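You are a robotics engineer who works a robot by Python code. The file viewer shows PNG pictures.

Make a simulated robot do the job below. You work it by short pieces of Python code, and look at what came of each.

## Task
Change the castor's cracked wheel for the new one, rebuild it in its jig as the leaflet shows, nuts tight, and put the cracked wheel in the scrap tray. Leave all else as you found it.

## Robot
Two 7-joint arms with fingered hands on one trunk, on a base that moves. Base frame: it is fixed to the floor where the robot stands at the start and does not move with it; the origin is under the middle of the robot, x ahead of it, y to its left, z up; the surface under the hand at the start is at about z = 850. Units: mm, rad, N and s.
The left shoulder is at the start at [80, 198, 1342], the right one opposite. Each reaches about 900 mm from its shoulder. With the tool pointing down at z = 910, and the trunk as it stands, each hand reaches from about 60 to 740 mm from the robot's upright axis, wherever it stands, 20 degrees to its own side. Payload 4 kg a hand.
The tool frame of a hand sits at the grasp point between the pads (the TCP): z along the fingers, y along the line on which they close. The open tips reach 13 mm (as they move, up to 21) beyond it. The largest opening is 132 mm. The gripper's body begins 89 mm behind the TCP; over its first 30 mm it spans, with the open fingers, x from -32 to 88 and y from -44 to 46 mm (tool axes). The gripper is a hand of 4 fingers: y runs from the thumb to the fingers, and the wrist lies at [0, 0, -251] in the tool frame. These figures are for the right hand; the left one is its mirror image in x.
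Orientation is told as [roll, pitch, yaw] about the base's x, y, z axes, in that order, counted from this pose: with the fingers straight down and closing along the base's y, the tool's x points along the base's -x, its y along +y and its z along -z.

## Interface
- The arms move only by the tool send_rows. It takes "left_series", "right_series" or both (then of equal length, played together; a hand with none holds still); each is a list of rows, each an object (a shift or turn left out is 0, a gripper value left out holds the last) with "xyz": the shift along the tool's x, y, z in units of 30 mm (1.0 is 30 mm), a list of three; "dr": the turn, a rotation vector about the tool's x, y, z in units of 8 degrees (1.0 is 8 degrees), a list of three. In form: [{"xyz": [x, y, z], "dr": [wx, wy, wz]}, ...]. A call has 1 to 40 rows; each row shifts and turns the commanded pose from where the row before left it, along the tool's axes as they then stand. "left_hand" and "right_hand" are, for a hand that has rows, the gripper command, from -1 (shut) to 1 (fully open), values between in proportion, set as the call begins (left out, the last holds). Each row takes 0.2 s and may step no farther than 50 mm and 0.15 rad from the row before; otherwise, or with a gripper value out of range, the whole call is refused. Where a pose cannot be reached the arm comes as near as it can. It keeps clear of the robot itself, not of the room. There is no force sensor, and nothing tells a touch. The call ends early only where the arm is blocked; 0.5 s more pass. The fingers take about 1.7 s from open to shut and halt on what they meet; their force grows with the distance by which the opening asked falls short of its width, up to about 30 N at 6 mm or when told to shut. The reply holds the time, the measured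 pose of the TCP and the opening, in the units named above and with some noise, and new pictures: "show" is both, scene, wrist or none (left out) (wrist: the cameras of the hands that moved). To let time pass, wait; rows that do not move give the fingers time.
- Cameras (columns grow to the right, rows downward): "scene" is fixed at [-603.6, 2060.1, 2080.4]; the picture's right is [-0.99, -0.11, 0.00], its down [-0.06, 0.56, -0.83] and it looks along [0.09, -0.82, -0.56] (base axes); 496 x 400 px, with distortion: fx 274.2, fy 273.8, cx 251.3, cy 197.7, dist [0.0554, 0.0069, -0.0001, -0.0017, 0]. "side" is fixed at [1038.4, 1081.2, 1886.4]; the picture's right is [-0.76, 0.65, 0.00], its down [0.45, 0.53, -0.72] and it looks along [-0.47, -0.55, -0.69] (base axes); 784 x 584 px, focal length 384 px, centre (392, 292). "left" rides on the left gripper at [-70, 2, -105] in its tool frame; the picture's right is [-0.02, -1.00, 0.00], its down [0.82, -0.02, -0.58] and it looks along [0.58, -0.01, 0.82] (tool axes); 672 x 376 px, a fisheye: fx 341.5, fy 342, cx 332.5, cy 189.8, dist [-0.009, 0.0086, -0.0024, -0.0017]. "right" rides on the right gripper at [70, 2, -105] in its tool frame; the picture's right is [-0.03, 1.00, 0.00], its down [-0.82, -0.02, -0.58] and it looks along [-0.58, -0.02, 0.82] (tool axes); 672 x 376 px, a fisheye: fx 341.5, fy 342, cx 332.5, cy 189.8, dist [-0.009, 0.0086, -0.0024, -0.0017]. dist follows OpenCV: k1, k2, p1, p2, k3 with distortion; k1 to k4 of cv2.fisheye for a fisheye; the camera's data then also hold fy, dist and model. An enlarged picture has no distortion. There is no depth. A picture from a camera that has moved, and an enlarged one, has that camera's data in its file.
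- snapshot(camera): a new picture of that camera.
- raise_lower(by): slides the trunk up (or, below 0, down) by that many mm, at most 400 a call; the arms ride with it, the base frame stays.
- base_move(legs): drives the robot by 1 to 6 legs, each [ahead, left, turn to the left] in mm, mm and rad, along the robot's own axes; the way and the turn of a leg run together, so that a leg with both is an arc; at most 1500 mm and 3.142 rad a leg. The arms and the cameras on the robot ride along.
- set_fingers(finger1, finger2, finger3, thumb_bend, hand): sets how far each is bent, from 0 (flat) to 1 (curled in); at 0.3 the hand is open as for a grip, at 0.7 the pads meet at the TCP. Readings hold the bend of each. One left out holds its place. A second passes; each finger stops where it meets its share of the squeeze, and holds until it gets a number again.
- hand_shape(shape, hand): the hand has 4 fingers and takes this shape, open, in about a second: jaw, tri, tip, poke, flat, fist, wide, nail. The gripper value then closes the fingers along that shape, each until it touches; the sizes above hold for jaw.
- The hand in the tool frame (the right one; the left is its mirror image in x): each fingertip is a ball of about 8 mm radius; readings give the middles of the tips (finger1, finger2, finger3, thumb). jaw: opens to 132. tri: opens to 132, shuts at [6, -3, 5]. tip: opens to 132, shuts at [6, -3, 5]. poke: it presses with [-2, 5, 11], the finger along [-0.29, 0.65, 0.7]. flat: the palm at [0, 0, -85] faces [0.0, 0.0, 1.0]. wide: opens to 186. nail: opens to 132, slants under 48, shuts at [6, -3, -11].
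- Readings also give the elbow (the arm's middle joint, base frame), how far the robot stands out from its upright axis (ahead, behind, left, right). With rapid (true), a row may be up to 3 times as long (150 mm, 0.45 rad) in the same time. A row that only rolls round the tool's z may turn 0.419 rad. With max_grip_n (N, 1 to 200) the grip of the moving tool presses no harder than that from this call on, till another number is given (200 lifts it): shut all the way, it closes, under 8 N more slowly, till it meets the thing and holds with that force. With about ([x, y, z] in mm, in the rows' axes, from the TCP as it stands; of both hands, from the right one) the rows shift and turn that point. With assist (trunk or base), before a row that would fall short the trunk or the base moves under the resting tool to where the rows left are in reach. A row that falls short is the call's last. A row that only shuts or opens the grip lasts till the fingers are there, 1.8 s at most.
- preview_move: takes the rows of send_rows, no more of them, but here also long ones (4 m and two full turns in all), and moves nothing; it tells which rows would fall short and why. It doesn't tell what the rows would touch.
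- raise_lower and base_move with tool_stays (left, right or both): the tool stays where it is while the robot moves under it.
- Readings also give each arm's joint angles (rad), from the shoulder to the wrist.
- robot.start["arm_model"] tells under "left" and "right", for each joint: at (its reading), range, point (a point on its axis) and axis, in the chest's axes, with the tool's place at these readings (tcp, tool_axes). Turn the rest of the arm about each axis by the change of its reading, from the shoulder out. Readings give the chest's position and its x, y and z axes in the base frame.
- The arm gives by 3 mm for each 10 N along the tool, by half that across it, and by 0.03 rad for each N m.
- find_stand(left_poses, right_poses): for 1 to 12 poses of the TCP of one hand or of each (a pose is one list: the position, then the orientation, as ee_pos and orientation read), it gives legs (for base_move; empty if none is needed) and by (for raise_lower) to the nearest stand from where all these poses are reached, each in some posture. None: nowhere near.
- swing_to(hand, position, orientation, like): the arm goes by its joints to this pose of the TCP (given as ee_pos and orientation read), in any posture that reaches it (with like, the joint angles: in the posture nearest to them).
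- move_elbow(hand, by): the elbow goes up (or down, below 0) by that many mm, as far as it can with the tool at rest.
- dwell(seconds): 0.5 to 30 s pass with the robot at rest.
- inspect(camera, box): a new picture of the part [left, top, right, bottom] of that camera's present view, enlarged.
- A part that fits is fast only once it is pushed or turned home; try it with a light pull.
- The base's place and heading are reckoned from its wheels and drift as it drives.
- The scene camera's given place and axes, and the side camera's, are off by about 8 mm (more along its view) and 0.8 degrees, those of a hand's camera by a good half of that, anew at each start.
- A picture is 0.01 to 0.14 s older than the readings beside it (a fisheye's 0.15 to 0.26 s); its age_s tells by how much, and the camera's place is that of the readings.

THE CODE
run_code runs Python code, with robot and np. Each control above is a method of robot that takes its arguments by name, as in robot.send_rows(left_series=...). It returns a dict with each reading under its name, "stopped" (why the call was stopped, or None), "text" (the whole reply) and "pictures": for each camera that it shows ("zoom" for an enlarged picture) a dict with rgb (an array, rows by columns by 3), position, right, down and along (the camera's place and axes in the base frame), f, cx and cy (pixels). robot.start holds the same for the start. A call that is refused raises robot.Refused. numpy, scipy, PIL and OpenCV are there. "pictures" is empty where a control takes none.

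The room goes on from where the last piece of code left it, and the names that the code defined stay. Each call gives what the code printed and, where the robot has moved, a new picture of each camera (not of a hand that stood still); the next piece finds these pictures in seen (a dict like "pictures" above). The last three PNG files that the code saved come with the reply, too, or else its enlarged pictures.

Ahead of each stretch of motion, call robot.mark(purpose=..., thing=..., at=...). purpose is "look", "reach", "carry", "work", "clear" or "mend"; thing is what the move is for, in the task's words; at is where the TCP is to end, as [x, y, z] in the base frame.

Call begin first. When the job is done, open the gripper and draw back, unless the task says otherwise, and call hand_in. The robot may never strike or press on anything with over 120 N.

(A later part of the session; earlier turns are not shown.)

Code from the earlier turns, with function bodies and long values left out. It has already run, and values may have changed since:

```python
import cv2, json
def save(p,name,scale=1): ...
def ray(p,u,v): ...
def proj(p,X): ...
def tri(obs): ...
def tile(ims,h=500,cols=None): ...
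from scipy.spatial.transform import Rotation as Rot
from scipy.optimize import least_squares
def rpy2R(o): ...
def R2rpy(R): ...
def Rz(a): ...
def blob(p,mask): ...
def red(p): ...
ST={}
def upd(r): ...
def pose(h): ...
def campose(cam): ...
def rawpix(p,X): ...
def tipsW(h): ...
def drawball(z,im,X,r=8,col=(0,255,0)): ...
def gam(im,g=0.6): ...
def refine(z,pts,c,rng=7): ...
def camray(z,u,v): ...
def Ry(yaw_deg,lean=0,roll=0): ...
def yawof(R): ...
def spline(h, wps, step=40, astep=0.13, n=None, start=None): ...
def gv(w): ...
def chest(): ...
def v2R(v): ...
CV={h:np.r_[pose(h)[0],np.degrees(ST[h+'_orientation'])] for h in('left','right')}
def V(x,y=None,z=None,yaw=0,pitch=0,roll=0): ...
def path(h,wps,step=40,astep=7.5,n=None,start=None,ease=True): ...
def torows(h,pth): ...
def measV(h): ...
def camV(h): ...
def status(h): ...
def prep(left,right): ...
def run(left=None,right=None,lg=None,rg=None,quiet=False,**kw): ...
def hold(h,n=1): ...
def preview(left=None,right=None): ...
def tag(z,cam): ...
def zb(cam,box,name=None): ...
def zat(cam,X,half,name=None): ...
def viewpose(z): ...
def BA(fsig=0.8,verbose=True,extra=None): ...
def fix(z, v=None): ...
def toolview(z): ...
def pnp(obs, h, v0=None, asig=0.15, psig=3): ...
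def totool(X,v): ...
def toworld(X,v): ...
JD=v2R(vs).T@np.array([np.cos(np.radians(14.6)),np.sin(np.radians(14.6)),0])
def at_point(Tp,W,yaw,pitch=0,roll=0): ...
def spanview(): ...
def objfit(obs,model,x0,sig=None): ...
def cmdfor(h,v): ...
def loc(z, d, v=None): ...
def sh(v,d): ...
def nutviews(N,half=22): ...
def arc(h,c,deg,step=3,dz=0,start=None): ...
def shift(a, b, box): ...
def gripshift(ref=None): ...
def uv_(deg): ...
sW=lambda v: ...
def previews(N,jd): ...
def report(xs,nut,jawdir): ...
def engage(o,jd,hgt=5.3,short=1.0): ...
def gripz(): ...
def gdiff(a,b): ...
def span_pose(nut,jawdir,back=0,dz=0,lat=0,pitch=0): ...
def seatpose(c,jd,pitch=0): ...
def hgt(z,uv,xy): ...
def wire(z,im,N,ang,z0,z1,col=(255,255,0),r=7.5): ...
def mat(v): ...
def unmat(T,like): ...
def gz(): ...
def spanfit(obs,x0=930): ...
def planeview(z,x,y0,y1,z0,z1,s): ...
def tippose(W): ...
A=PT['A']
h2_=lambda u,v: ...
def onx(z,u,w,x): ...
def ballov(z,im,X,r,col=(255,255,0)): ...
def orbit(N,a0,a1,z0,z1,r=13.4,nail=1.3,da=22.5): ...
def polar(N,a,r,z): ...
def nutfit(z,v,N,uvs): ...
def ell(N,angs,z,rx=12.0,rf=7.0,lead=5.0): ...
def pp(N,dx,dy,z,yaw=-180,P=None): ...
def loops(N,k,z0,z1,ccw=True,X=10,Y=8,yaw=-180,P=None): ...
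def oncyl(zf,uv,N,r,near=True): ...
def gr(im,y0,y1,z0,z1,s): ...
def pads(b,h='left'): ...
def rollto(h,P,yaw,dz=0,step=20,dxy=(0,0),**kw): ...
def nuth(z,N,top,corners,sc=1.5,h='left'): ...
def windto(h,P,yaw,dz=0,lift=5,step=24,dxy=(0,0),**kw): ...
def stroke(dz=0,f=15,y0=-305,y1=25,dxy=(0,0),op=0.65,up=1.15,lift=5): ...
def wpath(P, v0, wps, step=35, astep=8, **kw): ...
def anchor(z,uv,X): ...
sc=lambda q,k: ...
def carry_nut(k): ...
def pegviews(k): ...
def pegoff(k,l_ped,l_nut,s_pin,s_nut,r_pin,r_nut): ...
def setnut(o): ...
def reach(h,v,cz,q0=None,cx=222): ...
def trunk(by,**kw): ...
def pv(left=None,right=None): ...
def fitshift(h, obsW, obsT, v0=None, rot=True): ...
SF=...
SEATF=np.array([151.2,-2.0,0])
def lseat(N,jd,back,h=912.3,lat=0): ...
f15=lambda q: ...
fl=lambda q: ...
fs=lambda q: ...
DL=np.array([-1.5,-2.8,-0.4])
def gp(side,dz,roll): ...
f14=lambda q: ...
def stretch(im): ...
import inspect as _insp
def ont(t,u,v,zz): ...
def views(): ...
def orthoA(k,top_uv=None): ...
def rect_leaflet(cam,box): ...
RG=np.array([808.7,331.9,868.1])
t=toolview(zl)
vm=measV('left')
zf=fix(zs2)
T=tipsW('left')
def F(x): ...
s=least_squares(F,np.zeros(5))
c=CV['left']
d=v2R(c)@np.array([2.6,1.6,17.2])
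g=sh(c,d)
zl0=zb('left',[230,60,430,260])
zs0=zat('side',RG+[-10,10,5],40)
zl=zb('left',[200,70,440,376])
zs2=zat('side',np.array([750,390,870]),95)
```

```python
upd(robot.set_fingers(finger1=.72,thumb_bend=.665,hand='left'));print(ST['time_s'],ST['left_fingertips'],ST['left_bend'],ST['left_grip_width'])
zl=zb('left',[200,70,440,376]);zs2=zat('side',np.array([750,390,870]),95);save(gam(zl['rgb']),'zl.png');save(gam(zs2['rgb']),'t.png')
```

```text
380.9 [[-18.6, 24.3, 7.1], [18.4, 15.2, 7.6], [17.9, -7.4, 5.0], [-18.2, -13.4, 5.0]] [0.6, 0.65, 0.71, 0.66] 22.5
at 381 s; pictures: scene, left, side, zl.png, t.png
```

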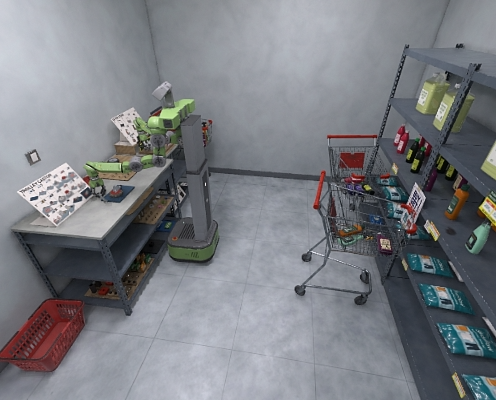

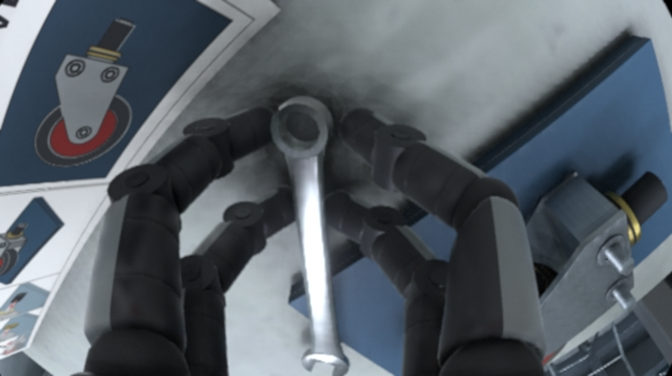

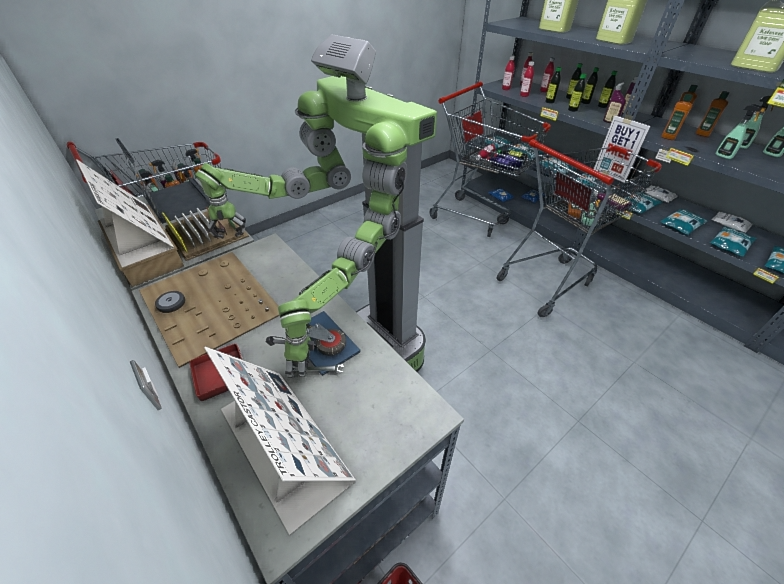

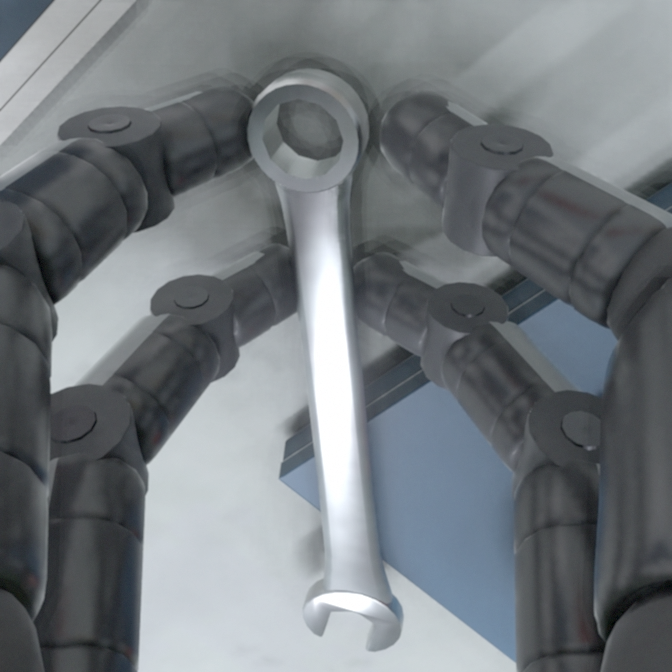

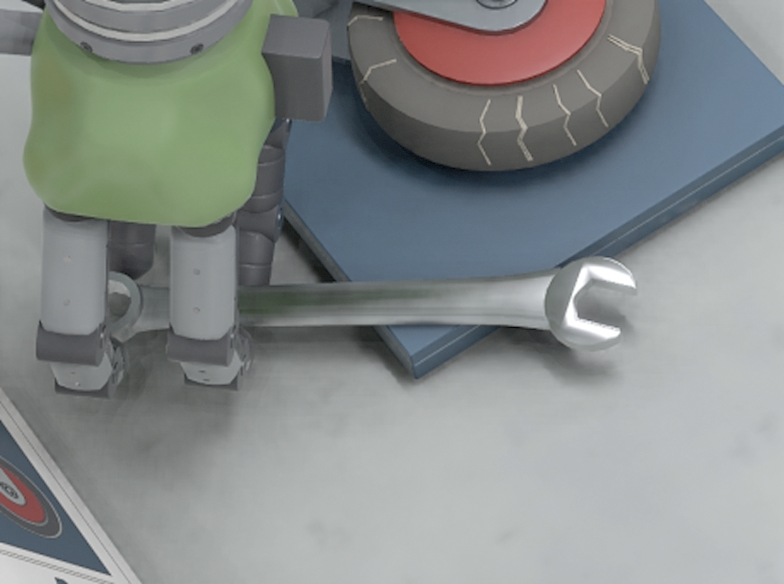

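```python
upd(robot.set_fingers(finger1=.72,hand='left'));print(ST['time_s'],ST['left_fingertips'],ST['left_bend'],ST['left_grip_width'])
zl=zb('left',[200,70,440,376]);zs2=zat('side',np.array([750,390,870]),95);save(gam(zl['rgb']),'zl.png');save(gam(zs2['rgb']),'t.png')
```

```text
382.1 [[-18.2, 17.4, 5.5], [18.4, 15.2, 7.6], [17.9, -7.4, 5.0], [-17.5, -12.3, 5.7]] [0.64, 0.65, 0.71, 0.66] 15.8
at 382 s; pictures: scene, left, side, zl.png, t.png
```

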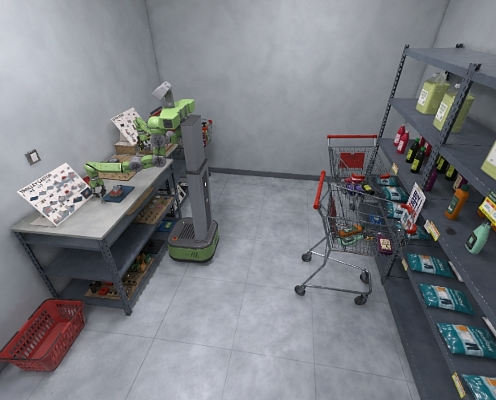

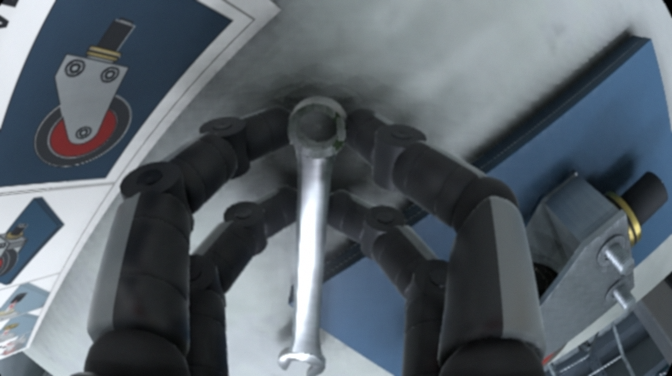

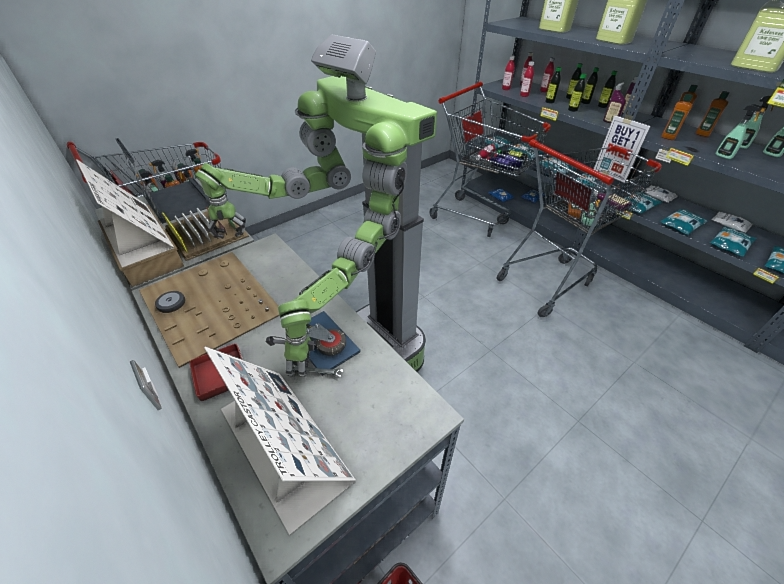

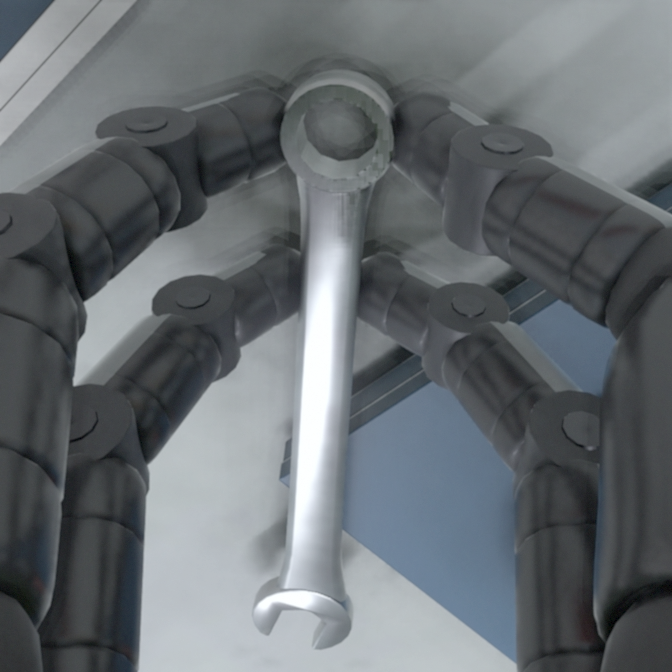

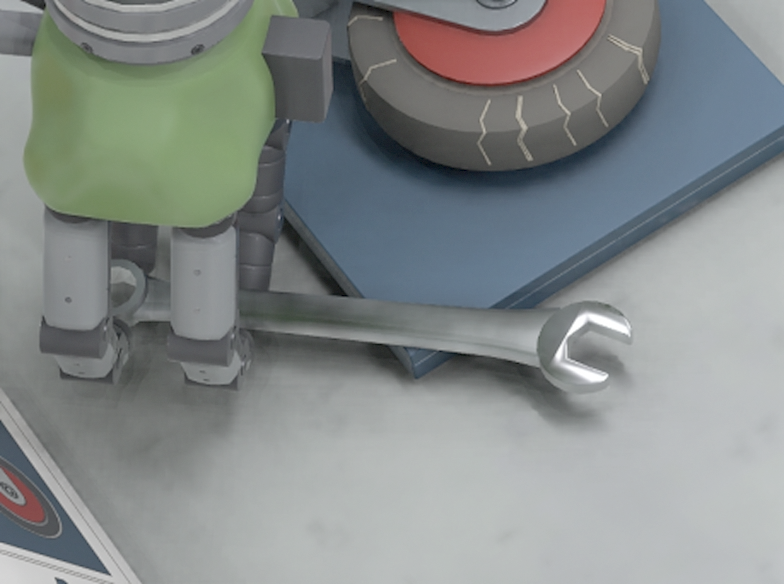

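```python
c=CV['left']
robot.mark(purpose='carry',thing='spanner',at=list(c[:3]+[0,-20,45]))
run(left=[sh(c,[0,0,4]),sh(c,[0,0,12]),sh(c,[0,0,22]),sh(c,[0,0,28]),sh(c,[0,0,28])]);print(ST['left_fingertips'])
def spv():
    a=zb('left',[270,80,370,180]);b=zb('left',[255,311,345,376])
    v=CV['left'];s=zat('side',toworld([135,6,-14],v),20);s2=zat('side',toworld([40,2,0],v),75)
    return a,b,s,s2
S1=spv();save(tile([gam(S1[0]['rgb']),gam(S1[1]['rgb'])],672),'zl.png');save(tile([gam(S1[2]['rgb']),gam(S1[3]['rgb'])],584),'t.png');print([s['rgb'].shape for s in S1])
```

```text
383.4 l cmd [797.8 349.1 900.6   0.   -7.  -44.4] err [-1.76 -3.53 -0.68 -0.23  0.12  0.45] camerr [-1.99 -2.77 -3.79 -0.2  -0.07  0.43] w 15.7 q [0.347, 0.133, 1.152, 0.469, 0.829, -2.103, 1.194] chestz 1308.8
[[-18.0, 19.6, 6.2], [17.7, 15.5, 7.5], [18.6, -6.0, 4.6], [-19.2, -11.9, 4.4]]
[(672, 672, 3), (672, 672, 3), (584, 784, 3), (584, 784, 3)]
at 383 s; pictures: scene, left, side, zl.png, t.png
```

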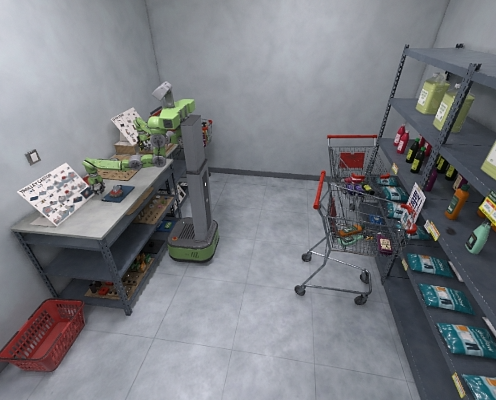

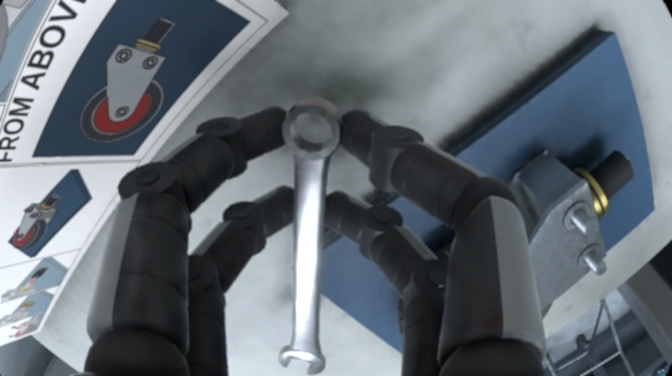

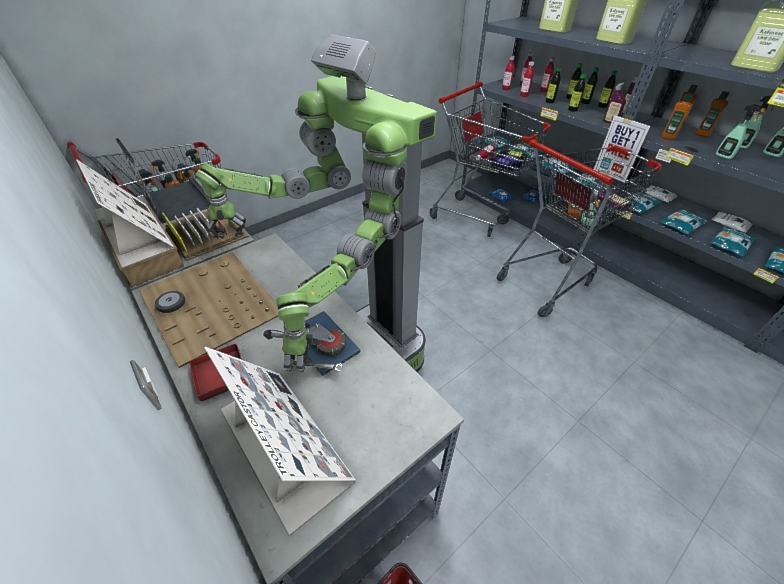

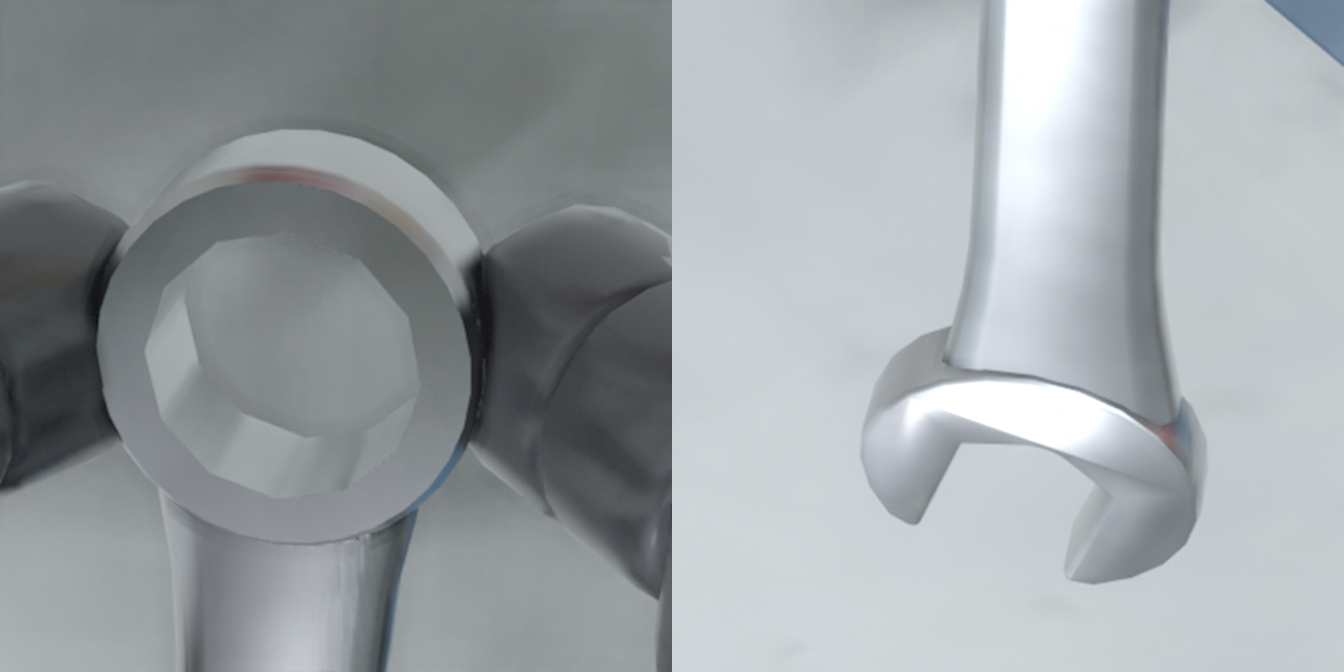

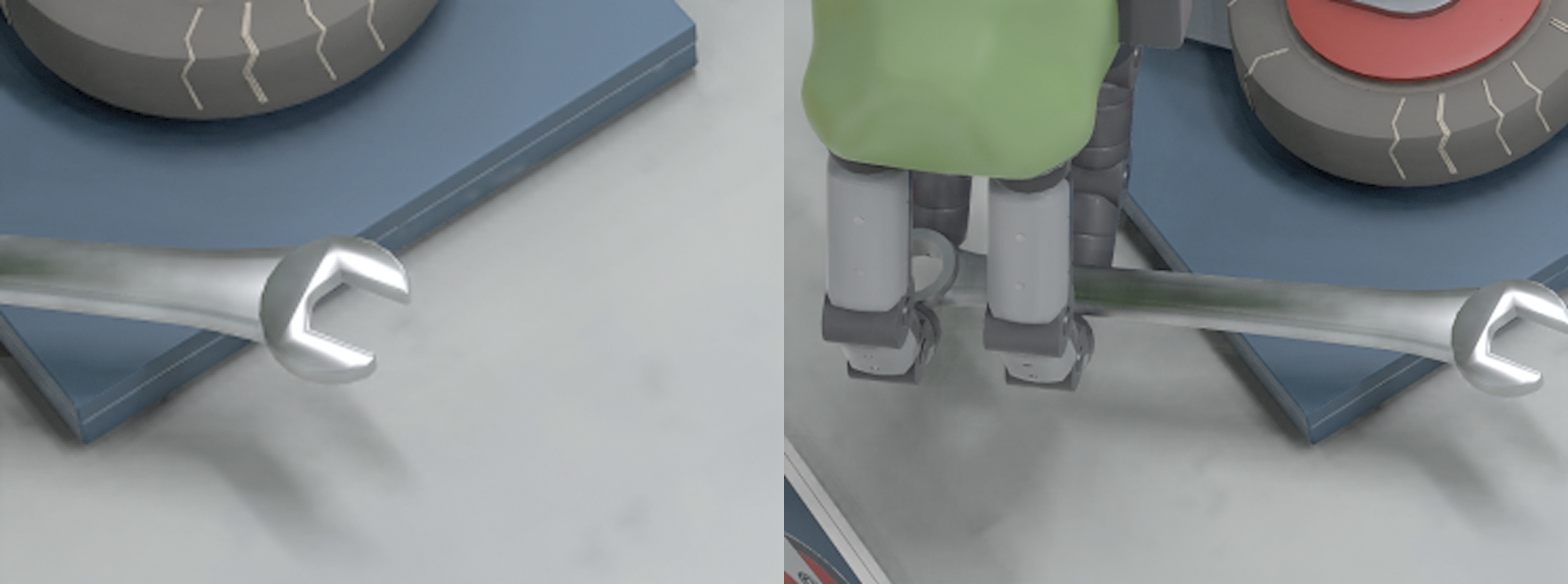

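```python
SF['ringb']=np.array([0,0,-4.2])
def inhand(S,da,db,ds,M=SF,v=None,x0=None):
    v=np.r_[CV['left'][:3]+DL,(measV('left')[3:]+camV('left')[3:])/2] if v is None else v
    obs=[(fix(S[0],v),da),(fix(S[1],v),db)]+([(fix(S[2]),ds)] if ds else [])
    x=objfit(obs,M,np.r_[toworld([-18,2,2],v),0,0,v[5]+180] if x0 is None else x0)
    R=Rot.from_euler('xyz',x[3:],degrees=True).as_matrix();Rt=v2R(v).T@R
    print(' ring T',totool(x[:3],v).round(1),'seat T',totool(x[:3]+R@SEATF,v).round(1),'seat W',(x[:3]+R@SEATF).round(1))
    return x,totool(x[:3],v),Rt
x,rT,RT=inhand(S1,{'ring':(285,362),'ringb':(308,312)},{'tipB':(244,523),'tipA':(396,577),'cB':(288,443),'cA':(438,497)},{'tipA':(408,291),'tipB':(374,362)})
print(ST['time_s'])
```

```text
obj [812.94 334.85 898.27   8.98   1.62 133.63] res 2.3
 ring T [-19.6   3.3   4.3] seat T [130.8  11.6  -9.5] seat W [710.1 445.6 893.7]
383.4
at 383 s; pictures: none, as the robot has not moved
```

```python
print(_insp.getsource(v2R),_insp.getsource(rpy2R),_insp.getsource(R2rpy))
def R2v(p,R,like):
    o=np.degrees(R2rpy(R));o[2]+=360*np.round((like[5]-o[2])/360);return np.r_[p,o]
def spose(seat,jd,like,pitch=0,roll=0,off=None):
    Rs=Rot.from_euler('xyz',[roll,pitch,jd+JD],degrees=True).as_matrix();R=Rs@RT.T
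    p=np.asarray(seat,float)-Rs@SEAT_-R@rT-(DL if off is None else off);return R2v(p,R,like)
JD=14.6;SEAT_=SEATF.copy()
NA=np.r_[A[:2],912.3]
pre=spose(NA-22*uv_(125)+[0,0,3],125,CV['left']);print(pre,np.abs(v2R(pre)@RT-Rot.from_euler('z',139.6,degrees=True).as_matrix()).max())
c=CV['left']
p=path('left',[V(797,345,932,-44,-7.5,-3),V(792,285,945,-44,-8,-7),sh(pre,[1,2,12]),pre],step=28);print(len(p));pv(left=p)
```

```text
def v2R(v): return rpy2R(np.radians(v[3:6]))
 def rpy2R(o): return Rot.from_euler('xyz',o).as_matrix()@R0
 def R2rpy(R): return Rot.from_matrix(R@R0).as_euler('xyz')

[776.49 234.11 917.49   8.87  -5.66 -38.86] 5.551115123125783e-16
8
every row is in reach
at 383 s; pictures: scene, side
```

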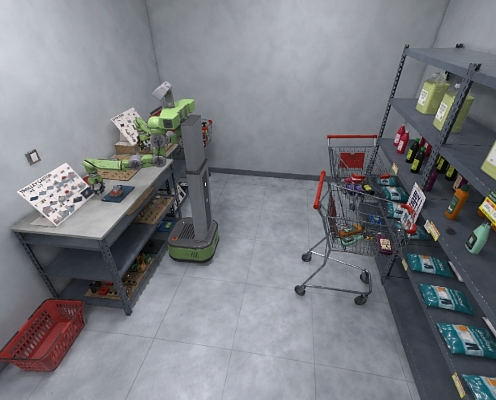

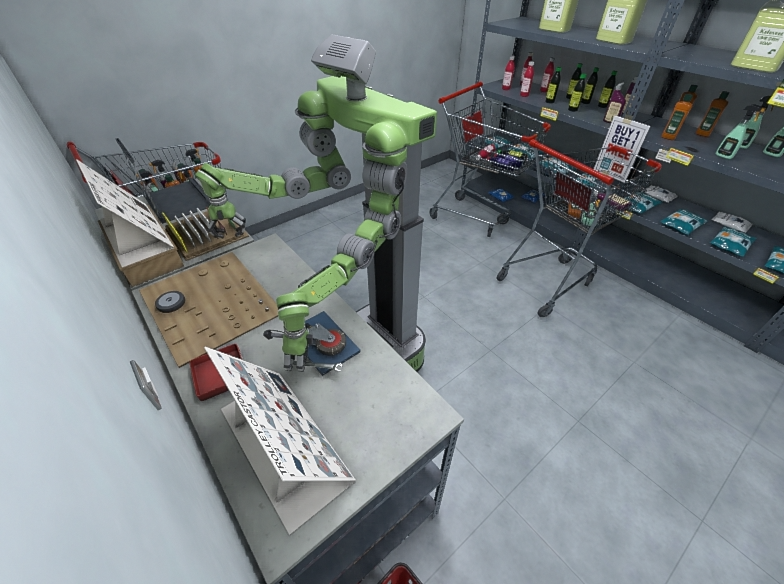

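```python
robot.mark(purpose='carry',thing='spanner',at=list(pre[:3]))
p=path('left',[V(797,345,932,-44,-6.5,3),V(788,280,942,-42,-6,7),sh(pre,[1,1,13]),pre],step=28)
run(left=p+[p[-1]]*2);print(ST['left_fingertips'])
def spv():
    a=zb('left',[270,80,370,180]);b=zb('left',[255,311,345,376])
    v=CV['left'];s=zat('side',toworld(rT+RT@SEAT_,v),20)
    return a,b,s
S2=spv();save(tile([gam(S2[0]['rgb']),gam(S2[1]['rgb'])],672),'zl.png');save(gam(S2[2]['rgb']),'t.png')
```

```text
385.5 l cmd [776.5 234.1 917.5   8.9  -5.7 -38.9] err [-1.29 -3.21  0.91  0.12  0.22  0.41] camerr [-0.67 -3.97 -0.31  0.09  0.1   0.37] w 15.7 q [0.038, -0.25, 1.415, 0.698, 0.649, -2.082, 1.567] chestz 1307.6
[[-18.0, 19.6, 6.2], [17.7, 15.5, 7.5], [18.6, -6.0, 4.6], [-19.2, -11.9, 4.4]]
at 386 s; pictures: scene, left, side, zl.png, t.png
```

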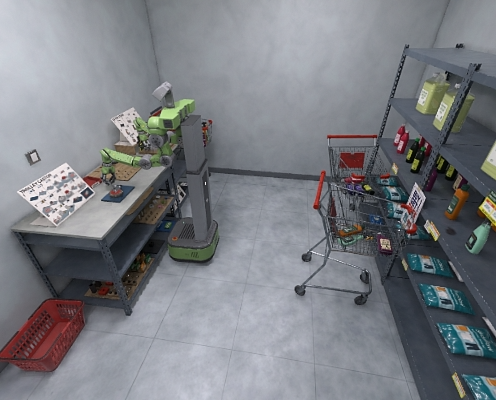

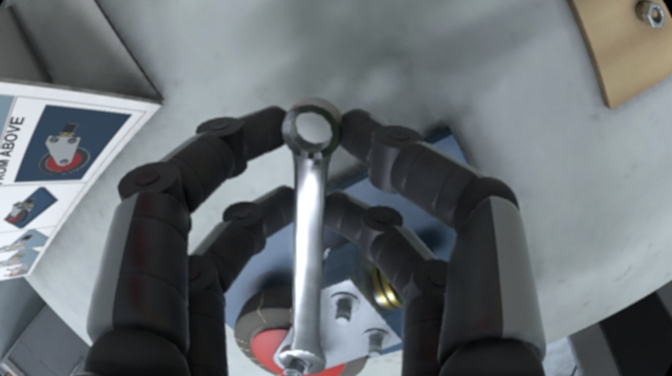

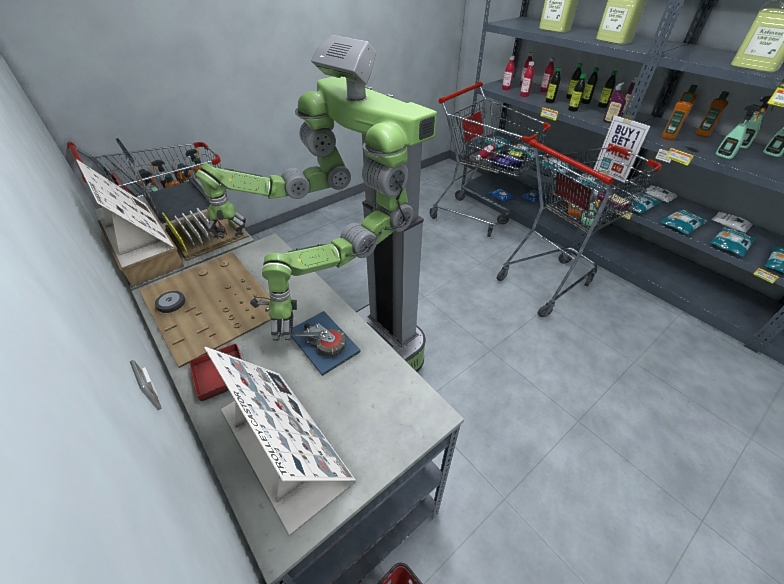

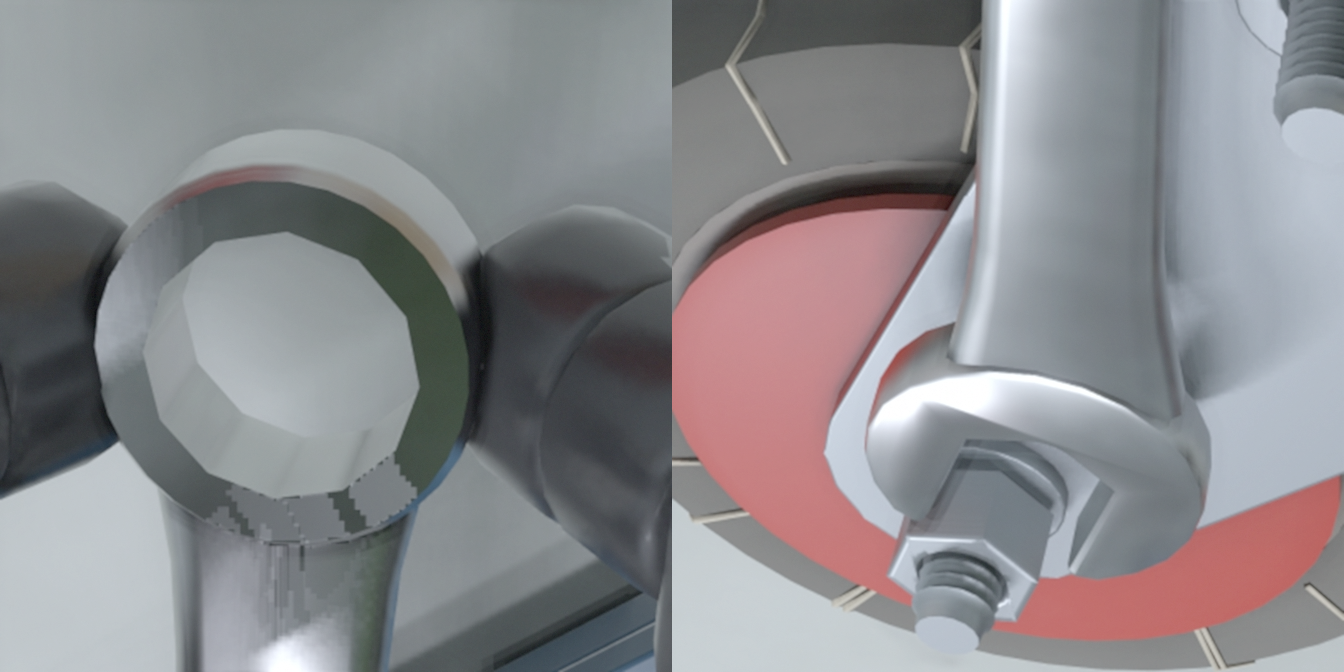

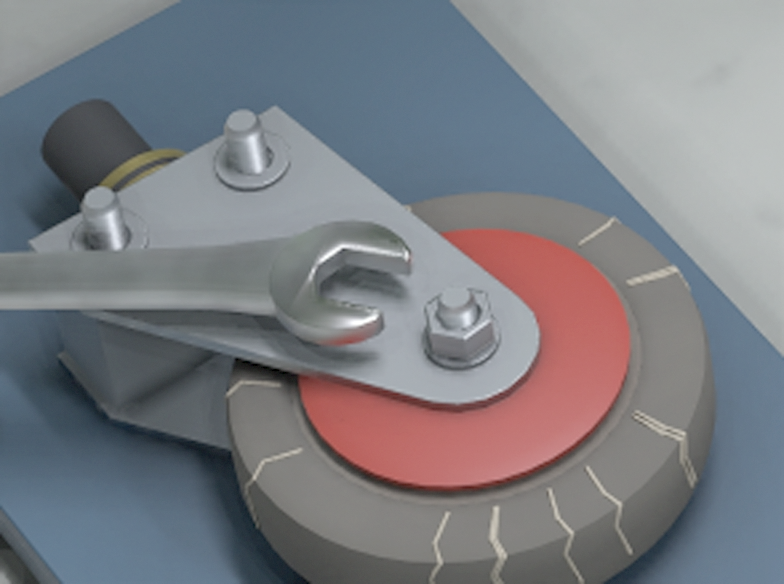

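```python
def jawfit(S,top_w,top_s,da,db,ds,N,M=SF):
    v=np.r_[CV['left'][:3]+DL,(measV('left')[3:]+camV('left')[3:])/2]
    b=fix(S[1],v);d=ray(b,*top_w);o=N-b['position'];sft=o-d*(o@d);v[:3]+=sft;print(' hand shift',sft.round(1))
    s=anchor(S[2],top_s,N)
    x=objfit([(fix(S[0],v),da),(fix(S[1],v),db),(s,ds)],M,np.r_[toworld(rT,v),0,0,v[5]+180])
    R=Rot.from_euler('xyz',x[3:],degrees=True).as_matrix();W=x[:3]+R@SEAT_;jd=x[5]-JD
    d=W-N;print(' seat',W.round(1),'jd',round(jd,1),'along',round(d@uv_(jd),1),'lat',round(d@uv_(jd+90),1))
    return x,W,jd,v
x,W,jd,vr=jawfit(S2,(275,635),(457,298),{'ring':(282,362),'ringb':(305,312)},{'tipB':(252,518),'tipA':(399,572),'cB':(293,439),'cA':(443,491)},{'tipA':(410,255),'tipB':(382,314),'cA':(345,247),'cB':(317,291)},A)
bw=fix(S2[1],vr);sw=anchor(S2[2],(457,298),A)
for k,a,b in (('tipA',(399,572),(410,255)),('tipB',(252,518),(382,314)),('cA',(443,491),(345,247)),('cB',(293,439),(317,291))): print(k,tri([(bw,*a),(sw,*b)]))
print([oncyl(bw,q,A,7.5) for q in ((311,538),(236,534),(368,580))])
```

```text
hand shift [ 0.5  0.1 -0.5]
  anchor side [ 0.4 -0.2  0. ]
obj [794.32 220.77 918.65  -0.23   1.1  140.05] res 2.7
 seat [679.7 319.4 915.8] jd 125.5 along -24.0 lat 0.9
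  anchor side [ 0.4 -0.2  0. ]
tipA (array([667.72, 323.46, 919.11]), [np.float64(0.8082418173070935), np.float64(0.8082418173068128)])
tipB (array([679.75, 331.7 , 918.54]), [np.float64(0.07972145383609573), np.float64(0.07972145383629108)])
cA (array([676.12, 312.34, 918.83]), [np.float64(0.3977953066126365), np.float64(0.3977953066125477)])
cB (array([687.6 , 319.35, 919.7 ]), [np.float64(0.697397003739969), np.float64(0.6973970037398542)])
[(np.float64(914.95), np.float64(-54.9)), (np.float64(914.97), np.float64(3.2)), (np.float64(914.64), np.float64(-116.5))]
at 386 s; pictures: none, as the robot has not moved
```

```python
def slide(W,jd,N,jt,h,rows=(3,7,11,15.5,20,23,24.6),depth=0.6):
    # from the measured seat W (jaw direction jd) onto nut N with jaw direction jt, jaw middle at height h
    c=CV['left'].copy();L=-(W-N)@uv_(jt);out=[]
    piv=W-(toworld(np.zeros(3),vr)-c[:3])
    for i,s_ in enumerate(rows):
        f=min(1,(i+1)/2);s_=s_/rows[-1]*(L+depth)
        tgt=np.r_[N[:2],h]-(L-s_)*uv_(jt);base=W+s_*uv_(jt)
        v=arc('left',piv,(jt-jd)*f+1e-6,99,start=c)[-1];out.append(sh(v,base+(tgt-base)*f-W))
    return out
p=slide(W,jd,A,124.5,912.1);print(np.array(p).round(1))
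robot.mark(purpose='work',thing='axle nut',at=list(p[-1][:3]))
run(left=p+[p[-1]]);print(ST['left_fingertips'])
def spv2():
    return zb('left',[270,80,370,180]),zb('left',[255,311,345,376]),zat('side',np.r_[A[:2],913],15)
S3=spv2();save(tile([gam(S3[1]['rgb']),gam(S3[2]['rgb'])],672),'zl.png')
```

```text
[[774.2 235.9 915.7   8.9  -5.7 -39.3]
 [771.4 238.6 913.8   8.9  -5.7 -39.8]
 [769.2 241.9 913.8   8.9  -5.7 -39.8]
 [766.6 245.6 913.8   8.9  -5.7 -39.8]
 [764.1 249.3 913.8   8.9  -5.7 -39.8]
 [762.4 251.8 913.8   8.9  -5.7 -39.8]
 [761.4 253.1 913.8   8.9  -5.7 -39.8]]
387.5 l cmd [761.4 253.1 913.8   8.9  -5.7 -39.8] err [-0.84 -3.43  0.58  0.01  0.22  0.56] camerr [ 0.37 -3.72 -0.38 -0.02 -0.    0.63] w 15.7 q [0.091, -0.326, 1.443, 0.749, 0.663, -2.082, 1.504] chestz 1307.8
[[-18.0, 19.6, 6.2], [17.7, 15.5, 7.5], [18.6, -6.0, 4.6], [-19.2, -11.9, 4.4]]
at 388 s; pictures: scene, left, side, zl.png
```

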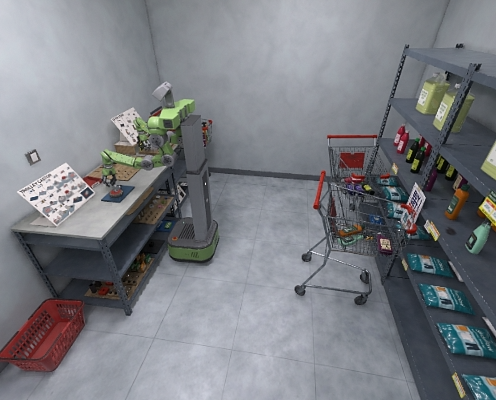

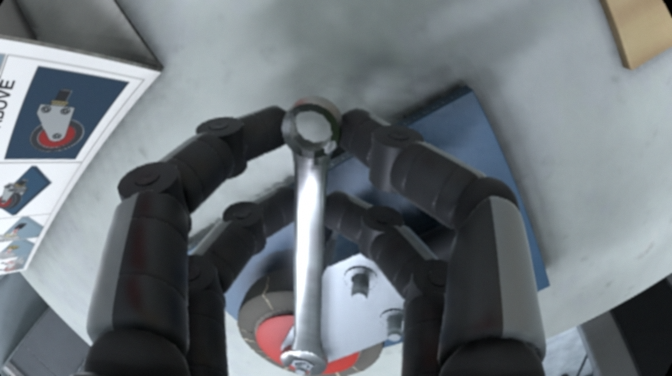

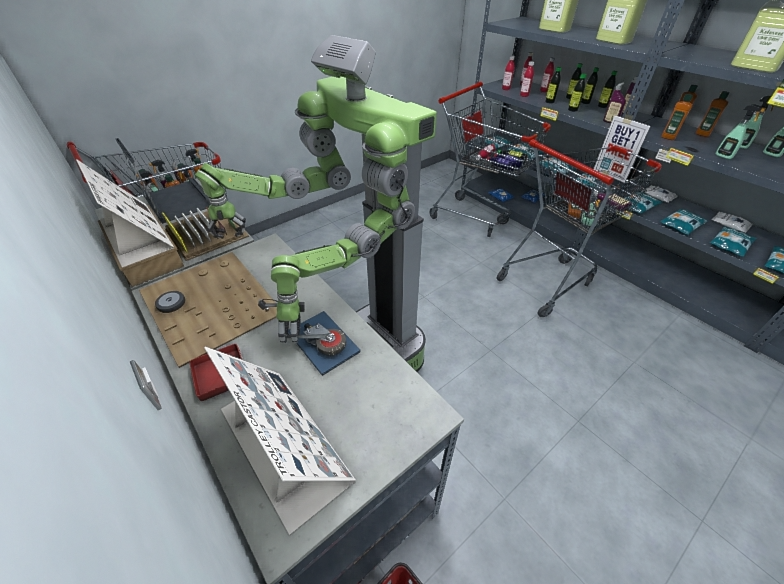

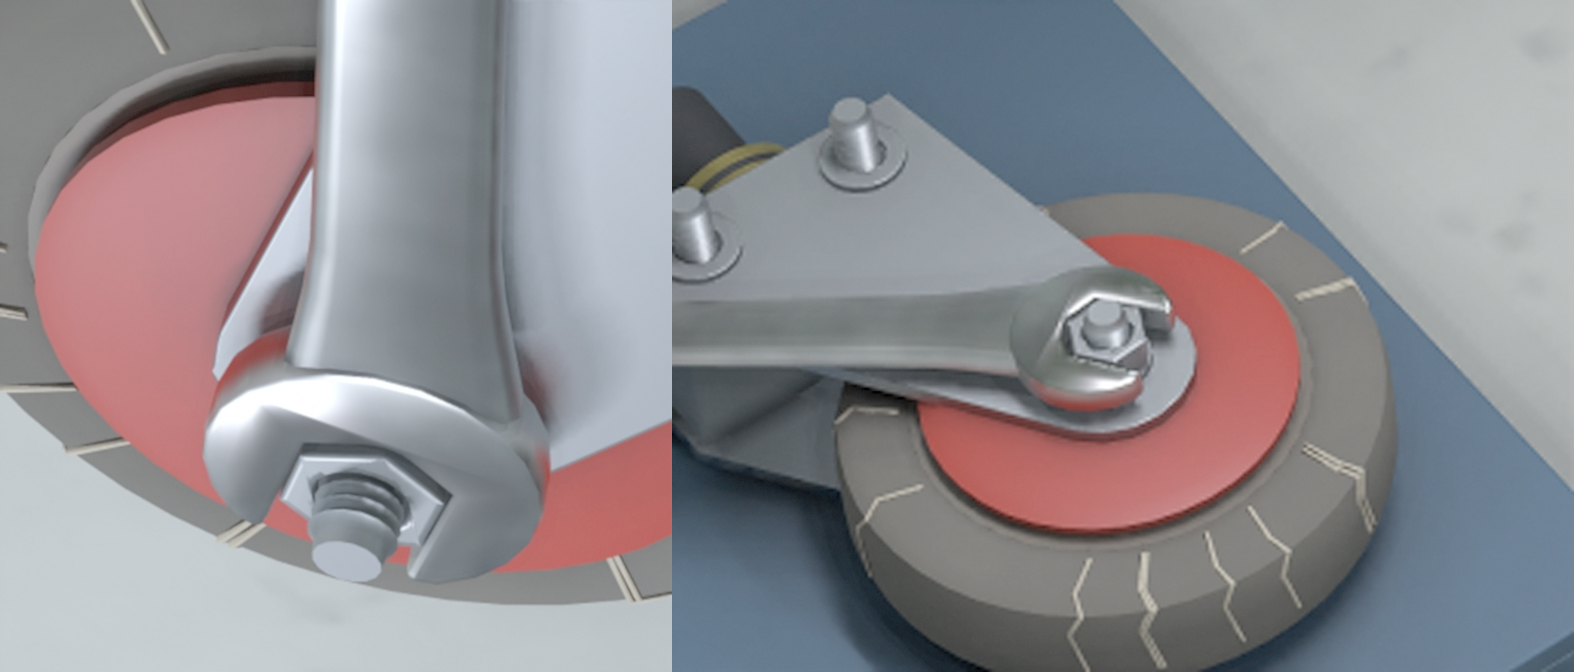

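```python
cen=A+[1.0,2.7,0];ST0=CV['left'].copy();SW=[];ang=0
def swingto(a,step=4):
    global ang
    n=max(1,int(np.ceil(abs(a-ang)/step)))
    p=[arc('left',cen,t+1e-6,999,start=ST0)[-1] for t in np.linspace(ang,a,n+1)[1:]]
    run(left=p,quiet=True);ang=a;m=measV('left');e=m-CV['left'];dr=CV['left'][:2]-cen[:2];dr/=np.linalg.norm(dr)
    e0=e[:2]-DL[:2]
    print(ST['time_s'],'ang',a,'tang',round(e0@[-dr[1],dr[0]],1),'rad',round(e0@dr,1),'dz',e[2].round(1),'rot',e[3:].round(2),ST['left_fingertips'])
    S=spv2();SW.append((a,S));return S
for a in (12,24,36): swingto(a)
save(tile([gam(s[1]['rgb'][300:,150:600]) for a,s in SW],500),'zl.png');save(tile([gam(s[2]['rgb'][170:420,250:520]) for a,s in SW],560),'t.png')
```

```text
388.6 ang 12 tang -1.1 rad 0.8 dz 0.5 rot [-0.11  0.16  0.42] [[-18.4, 16.8, 6.3], [17.7, 15.5, 7.5], [18.5, -8.6, 5.3], [-18.7, -13.3, 5.0]]
389.7 ang 24 tang -1.3 rad -0.1 dz 0.2 rot [-0.16  0.22  0.34] [[-18.5, 14.9, 5.6], [17.9, 14.8, 6.8], [18.6, -7.7, 6.0], [-18.3, -15.6, 5.0]]
390.8 ang 36 tang -1.3 rad -0.6 dz 1.4 rot [-0.22  0.16  0.26] [[-18.4, 16.4, 5.7], [17.9, 14.9, 7.9], [18.1, -10.8, 6.2], [-19.1, -15.2, 6.9]]
at 391 s; pictures: scene, left, side, zl.png, t.png
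```

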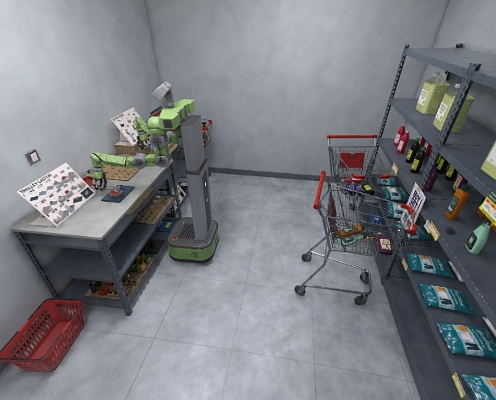

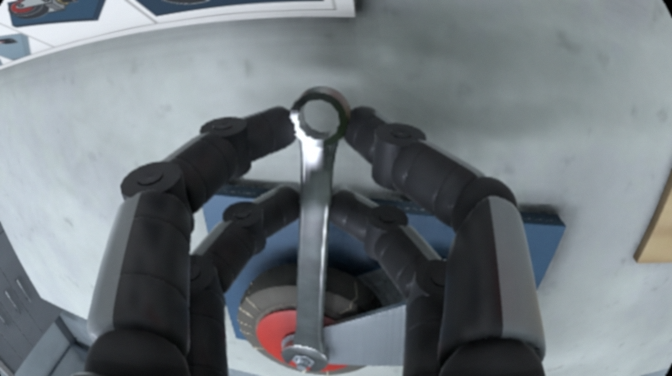

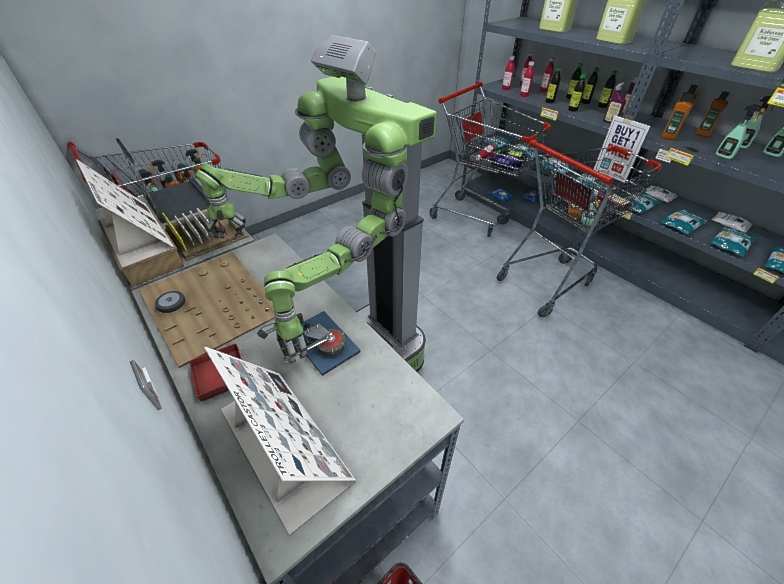

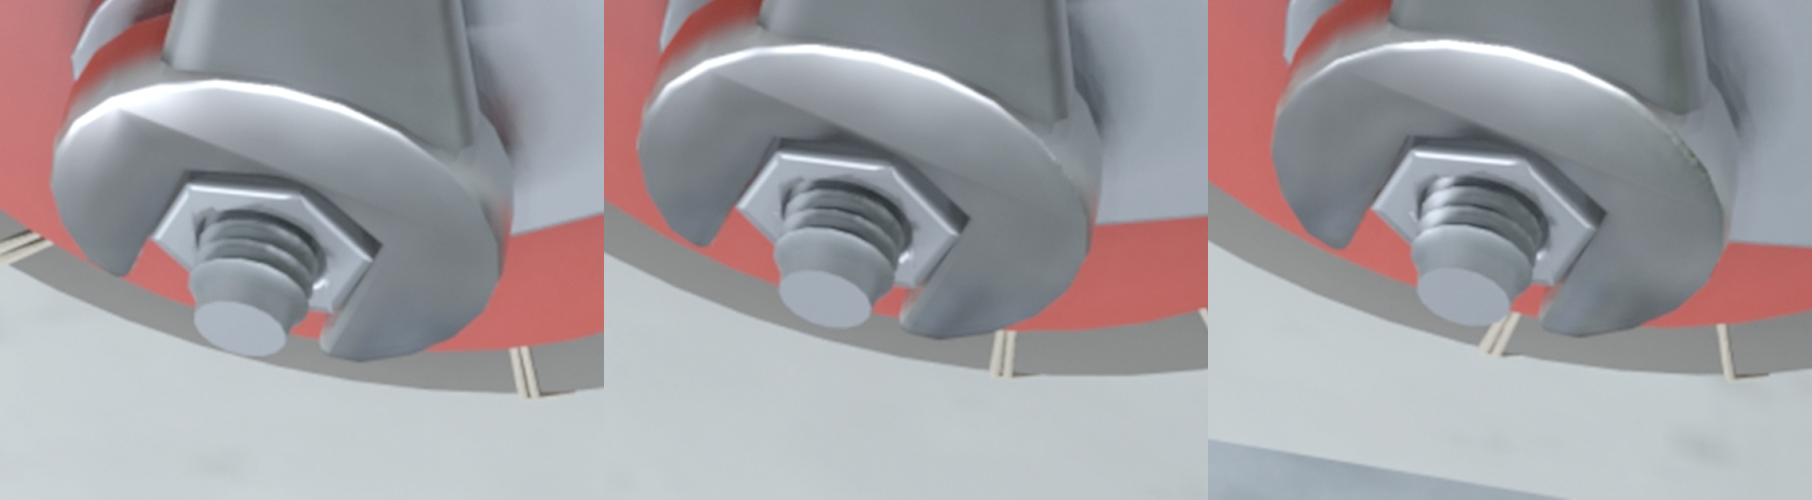

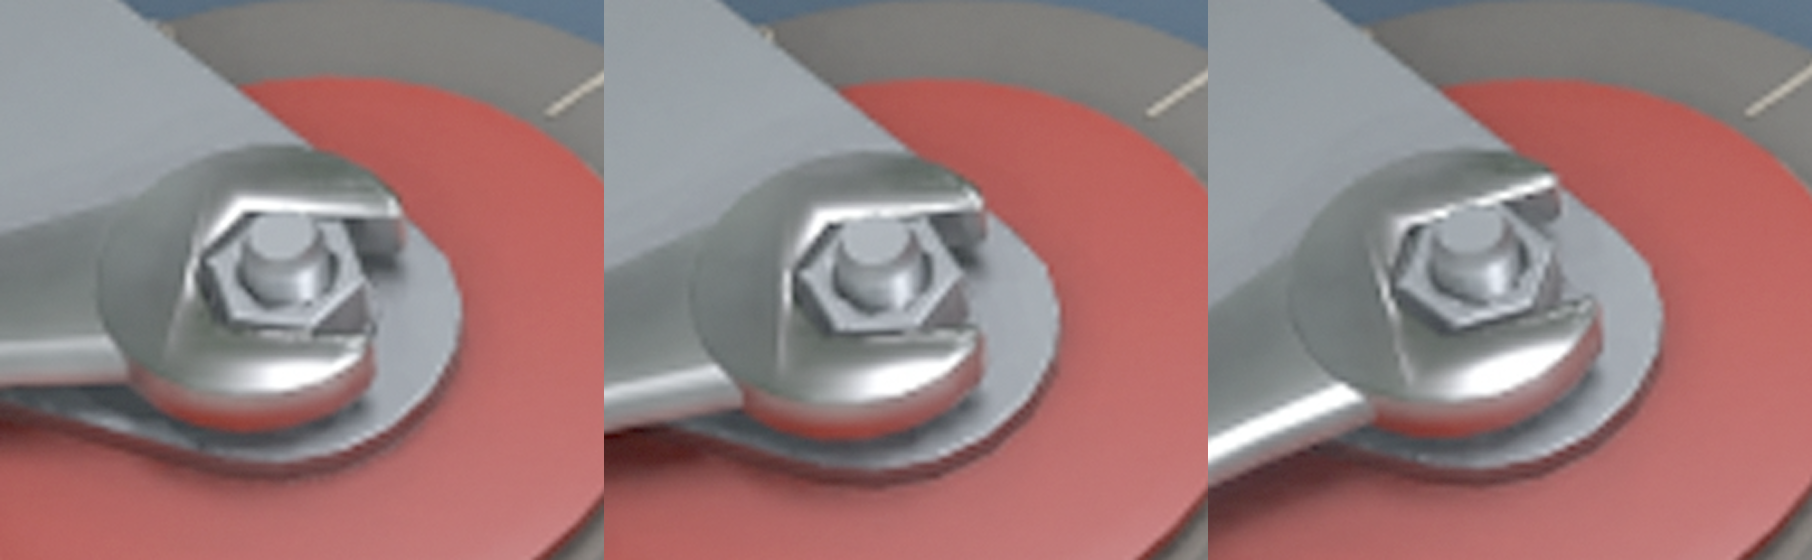

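```python
save(tile([gam(S3[0]['rgb'])]+[gam(s[0]['rgb']) for a,s in SW],480),'zl.png')
def crop(z,uv,h=70,k=4):
    return cv2.resize(cv2.getRectSubPix(z['rgb'],(2*h,2*h),uv),None,fx=k,fy=k,interpolation=cv2.INTER_CUBIC)
k=372/500
cs=[(346,560),(150+240*k,300+328*k),(150+(825-604)*k,300+298*k),(150+(1463-1208)*k,300+296*k)]
save(np.hstack([stretch(crop(z,(u+8,v-40),62,4)) for z,(u,v) in zip([S3[1]]+[s[1] for a,s in SW],cs)]),'t.png')
```

```text
at 391 s; pictures: zl.png, t.png
```

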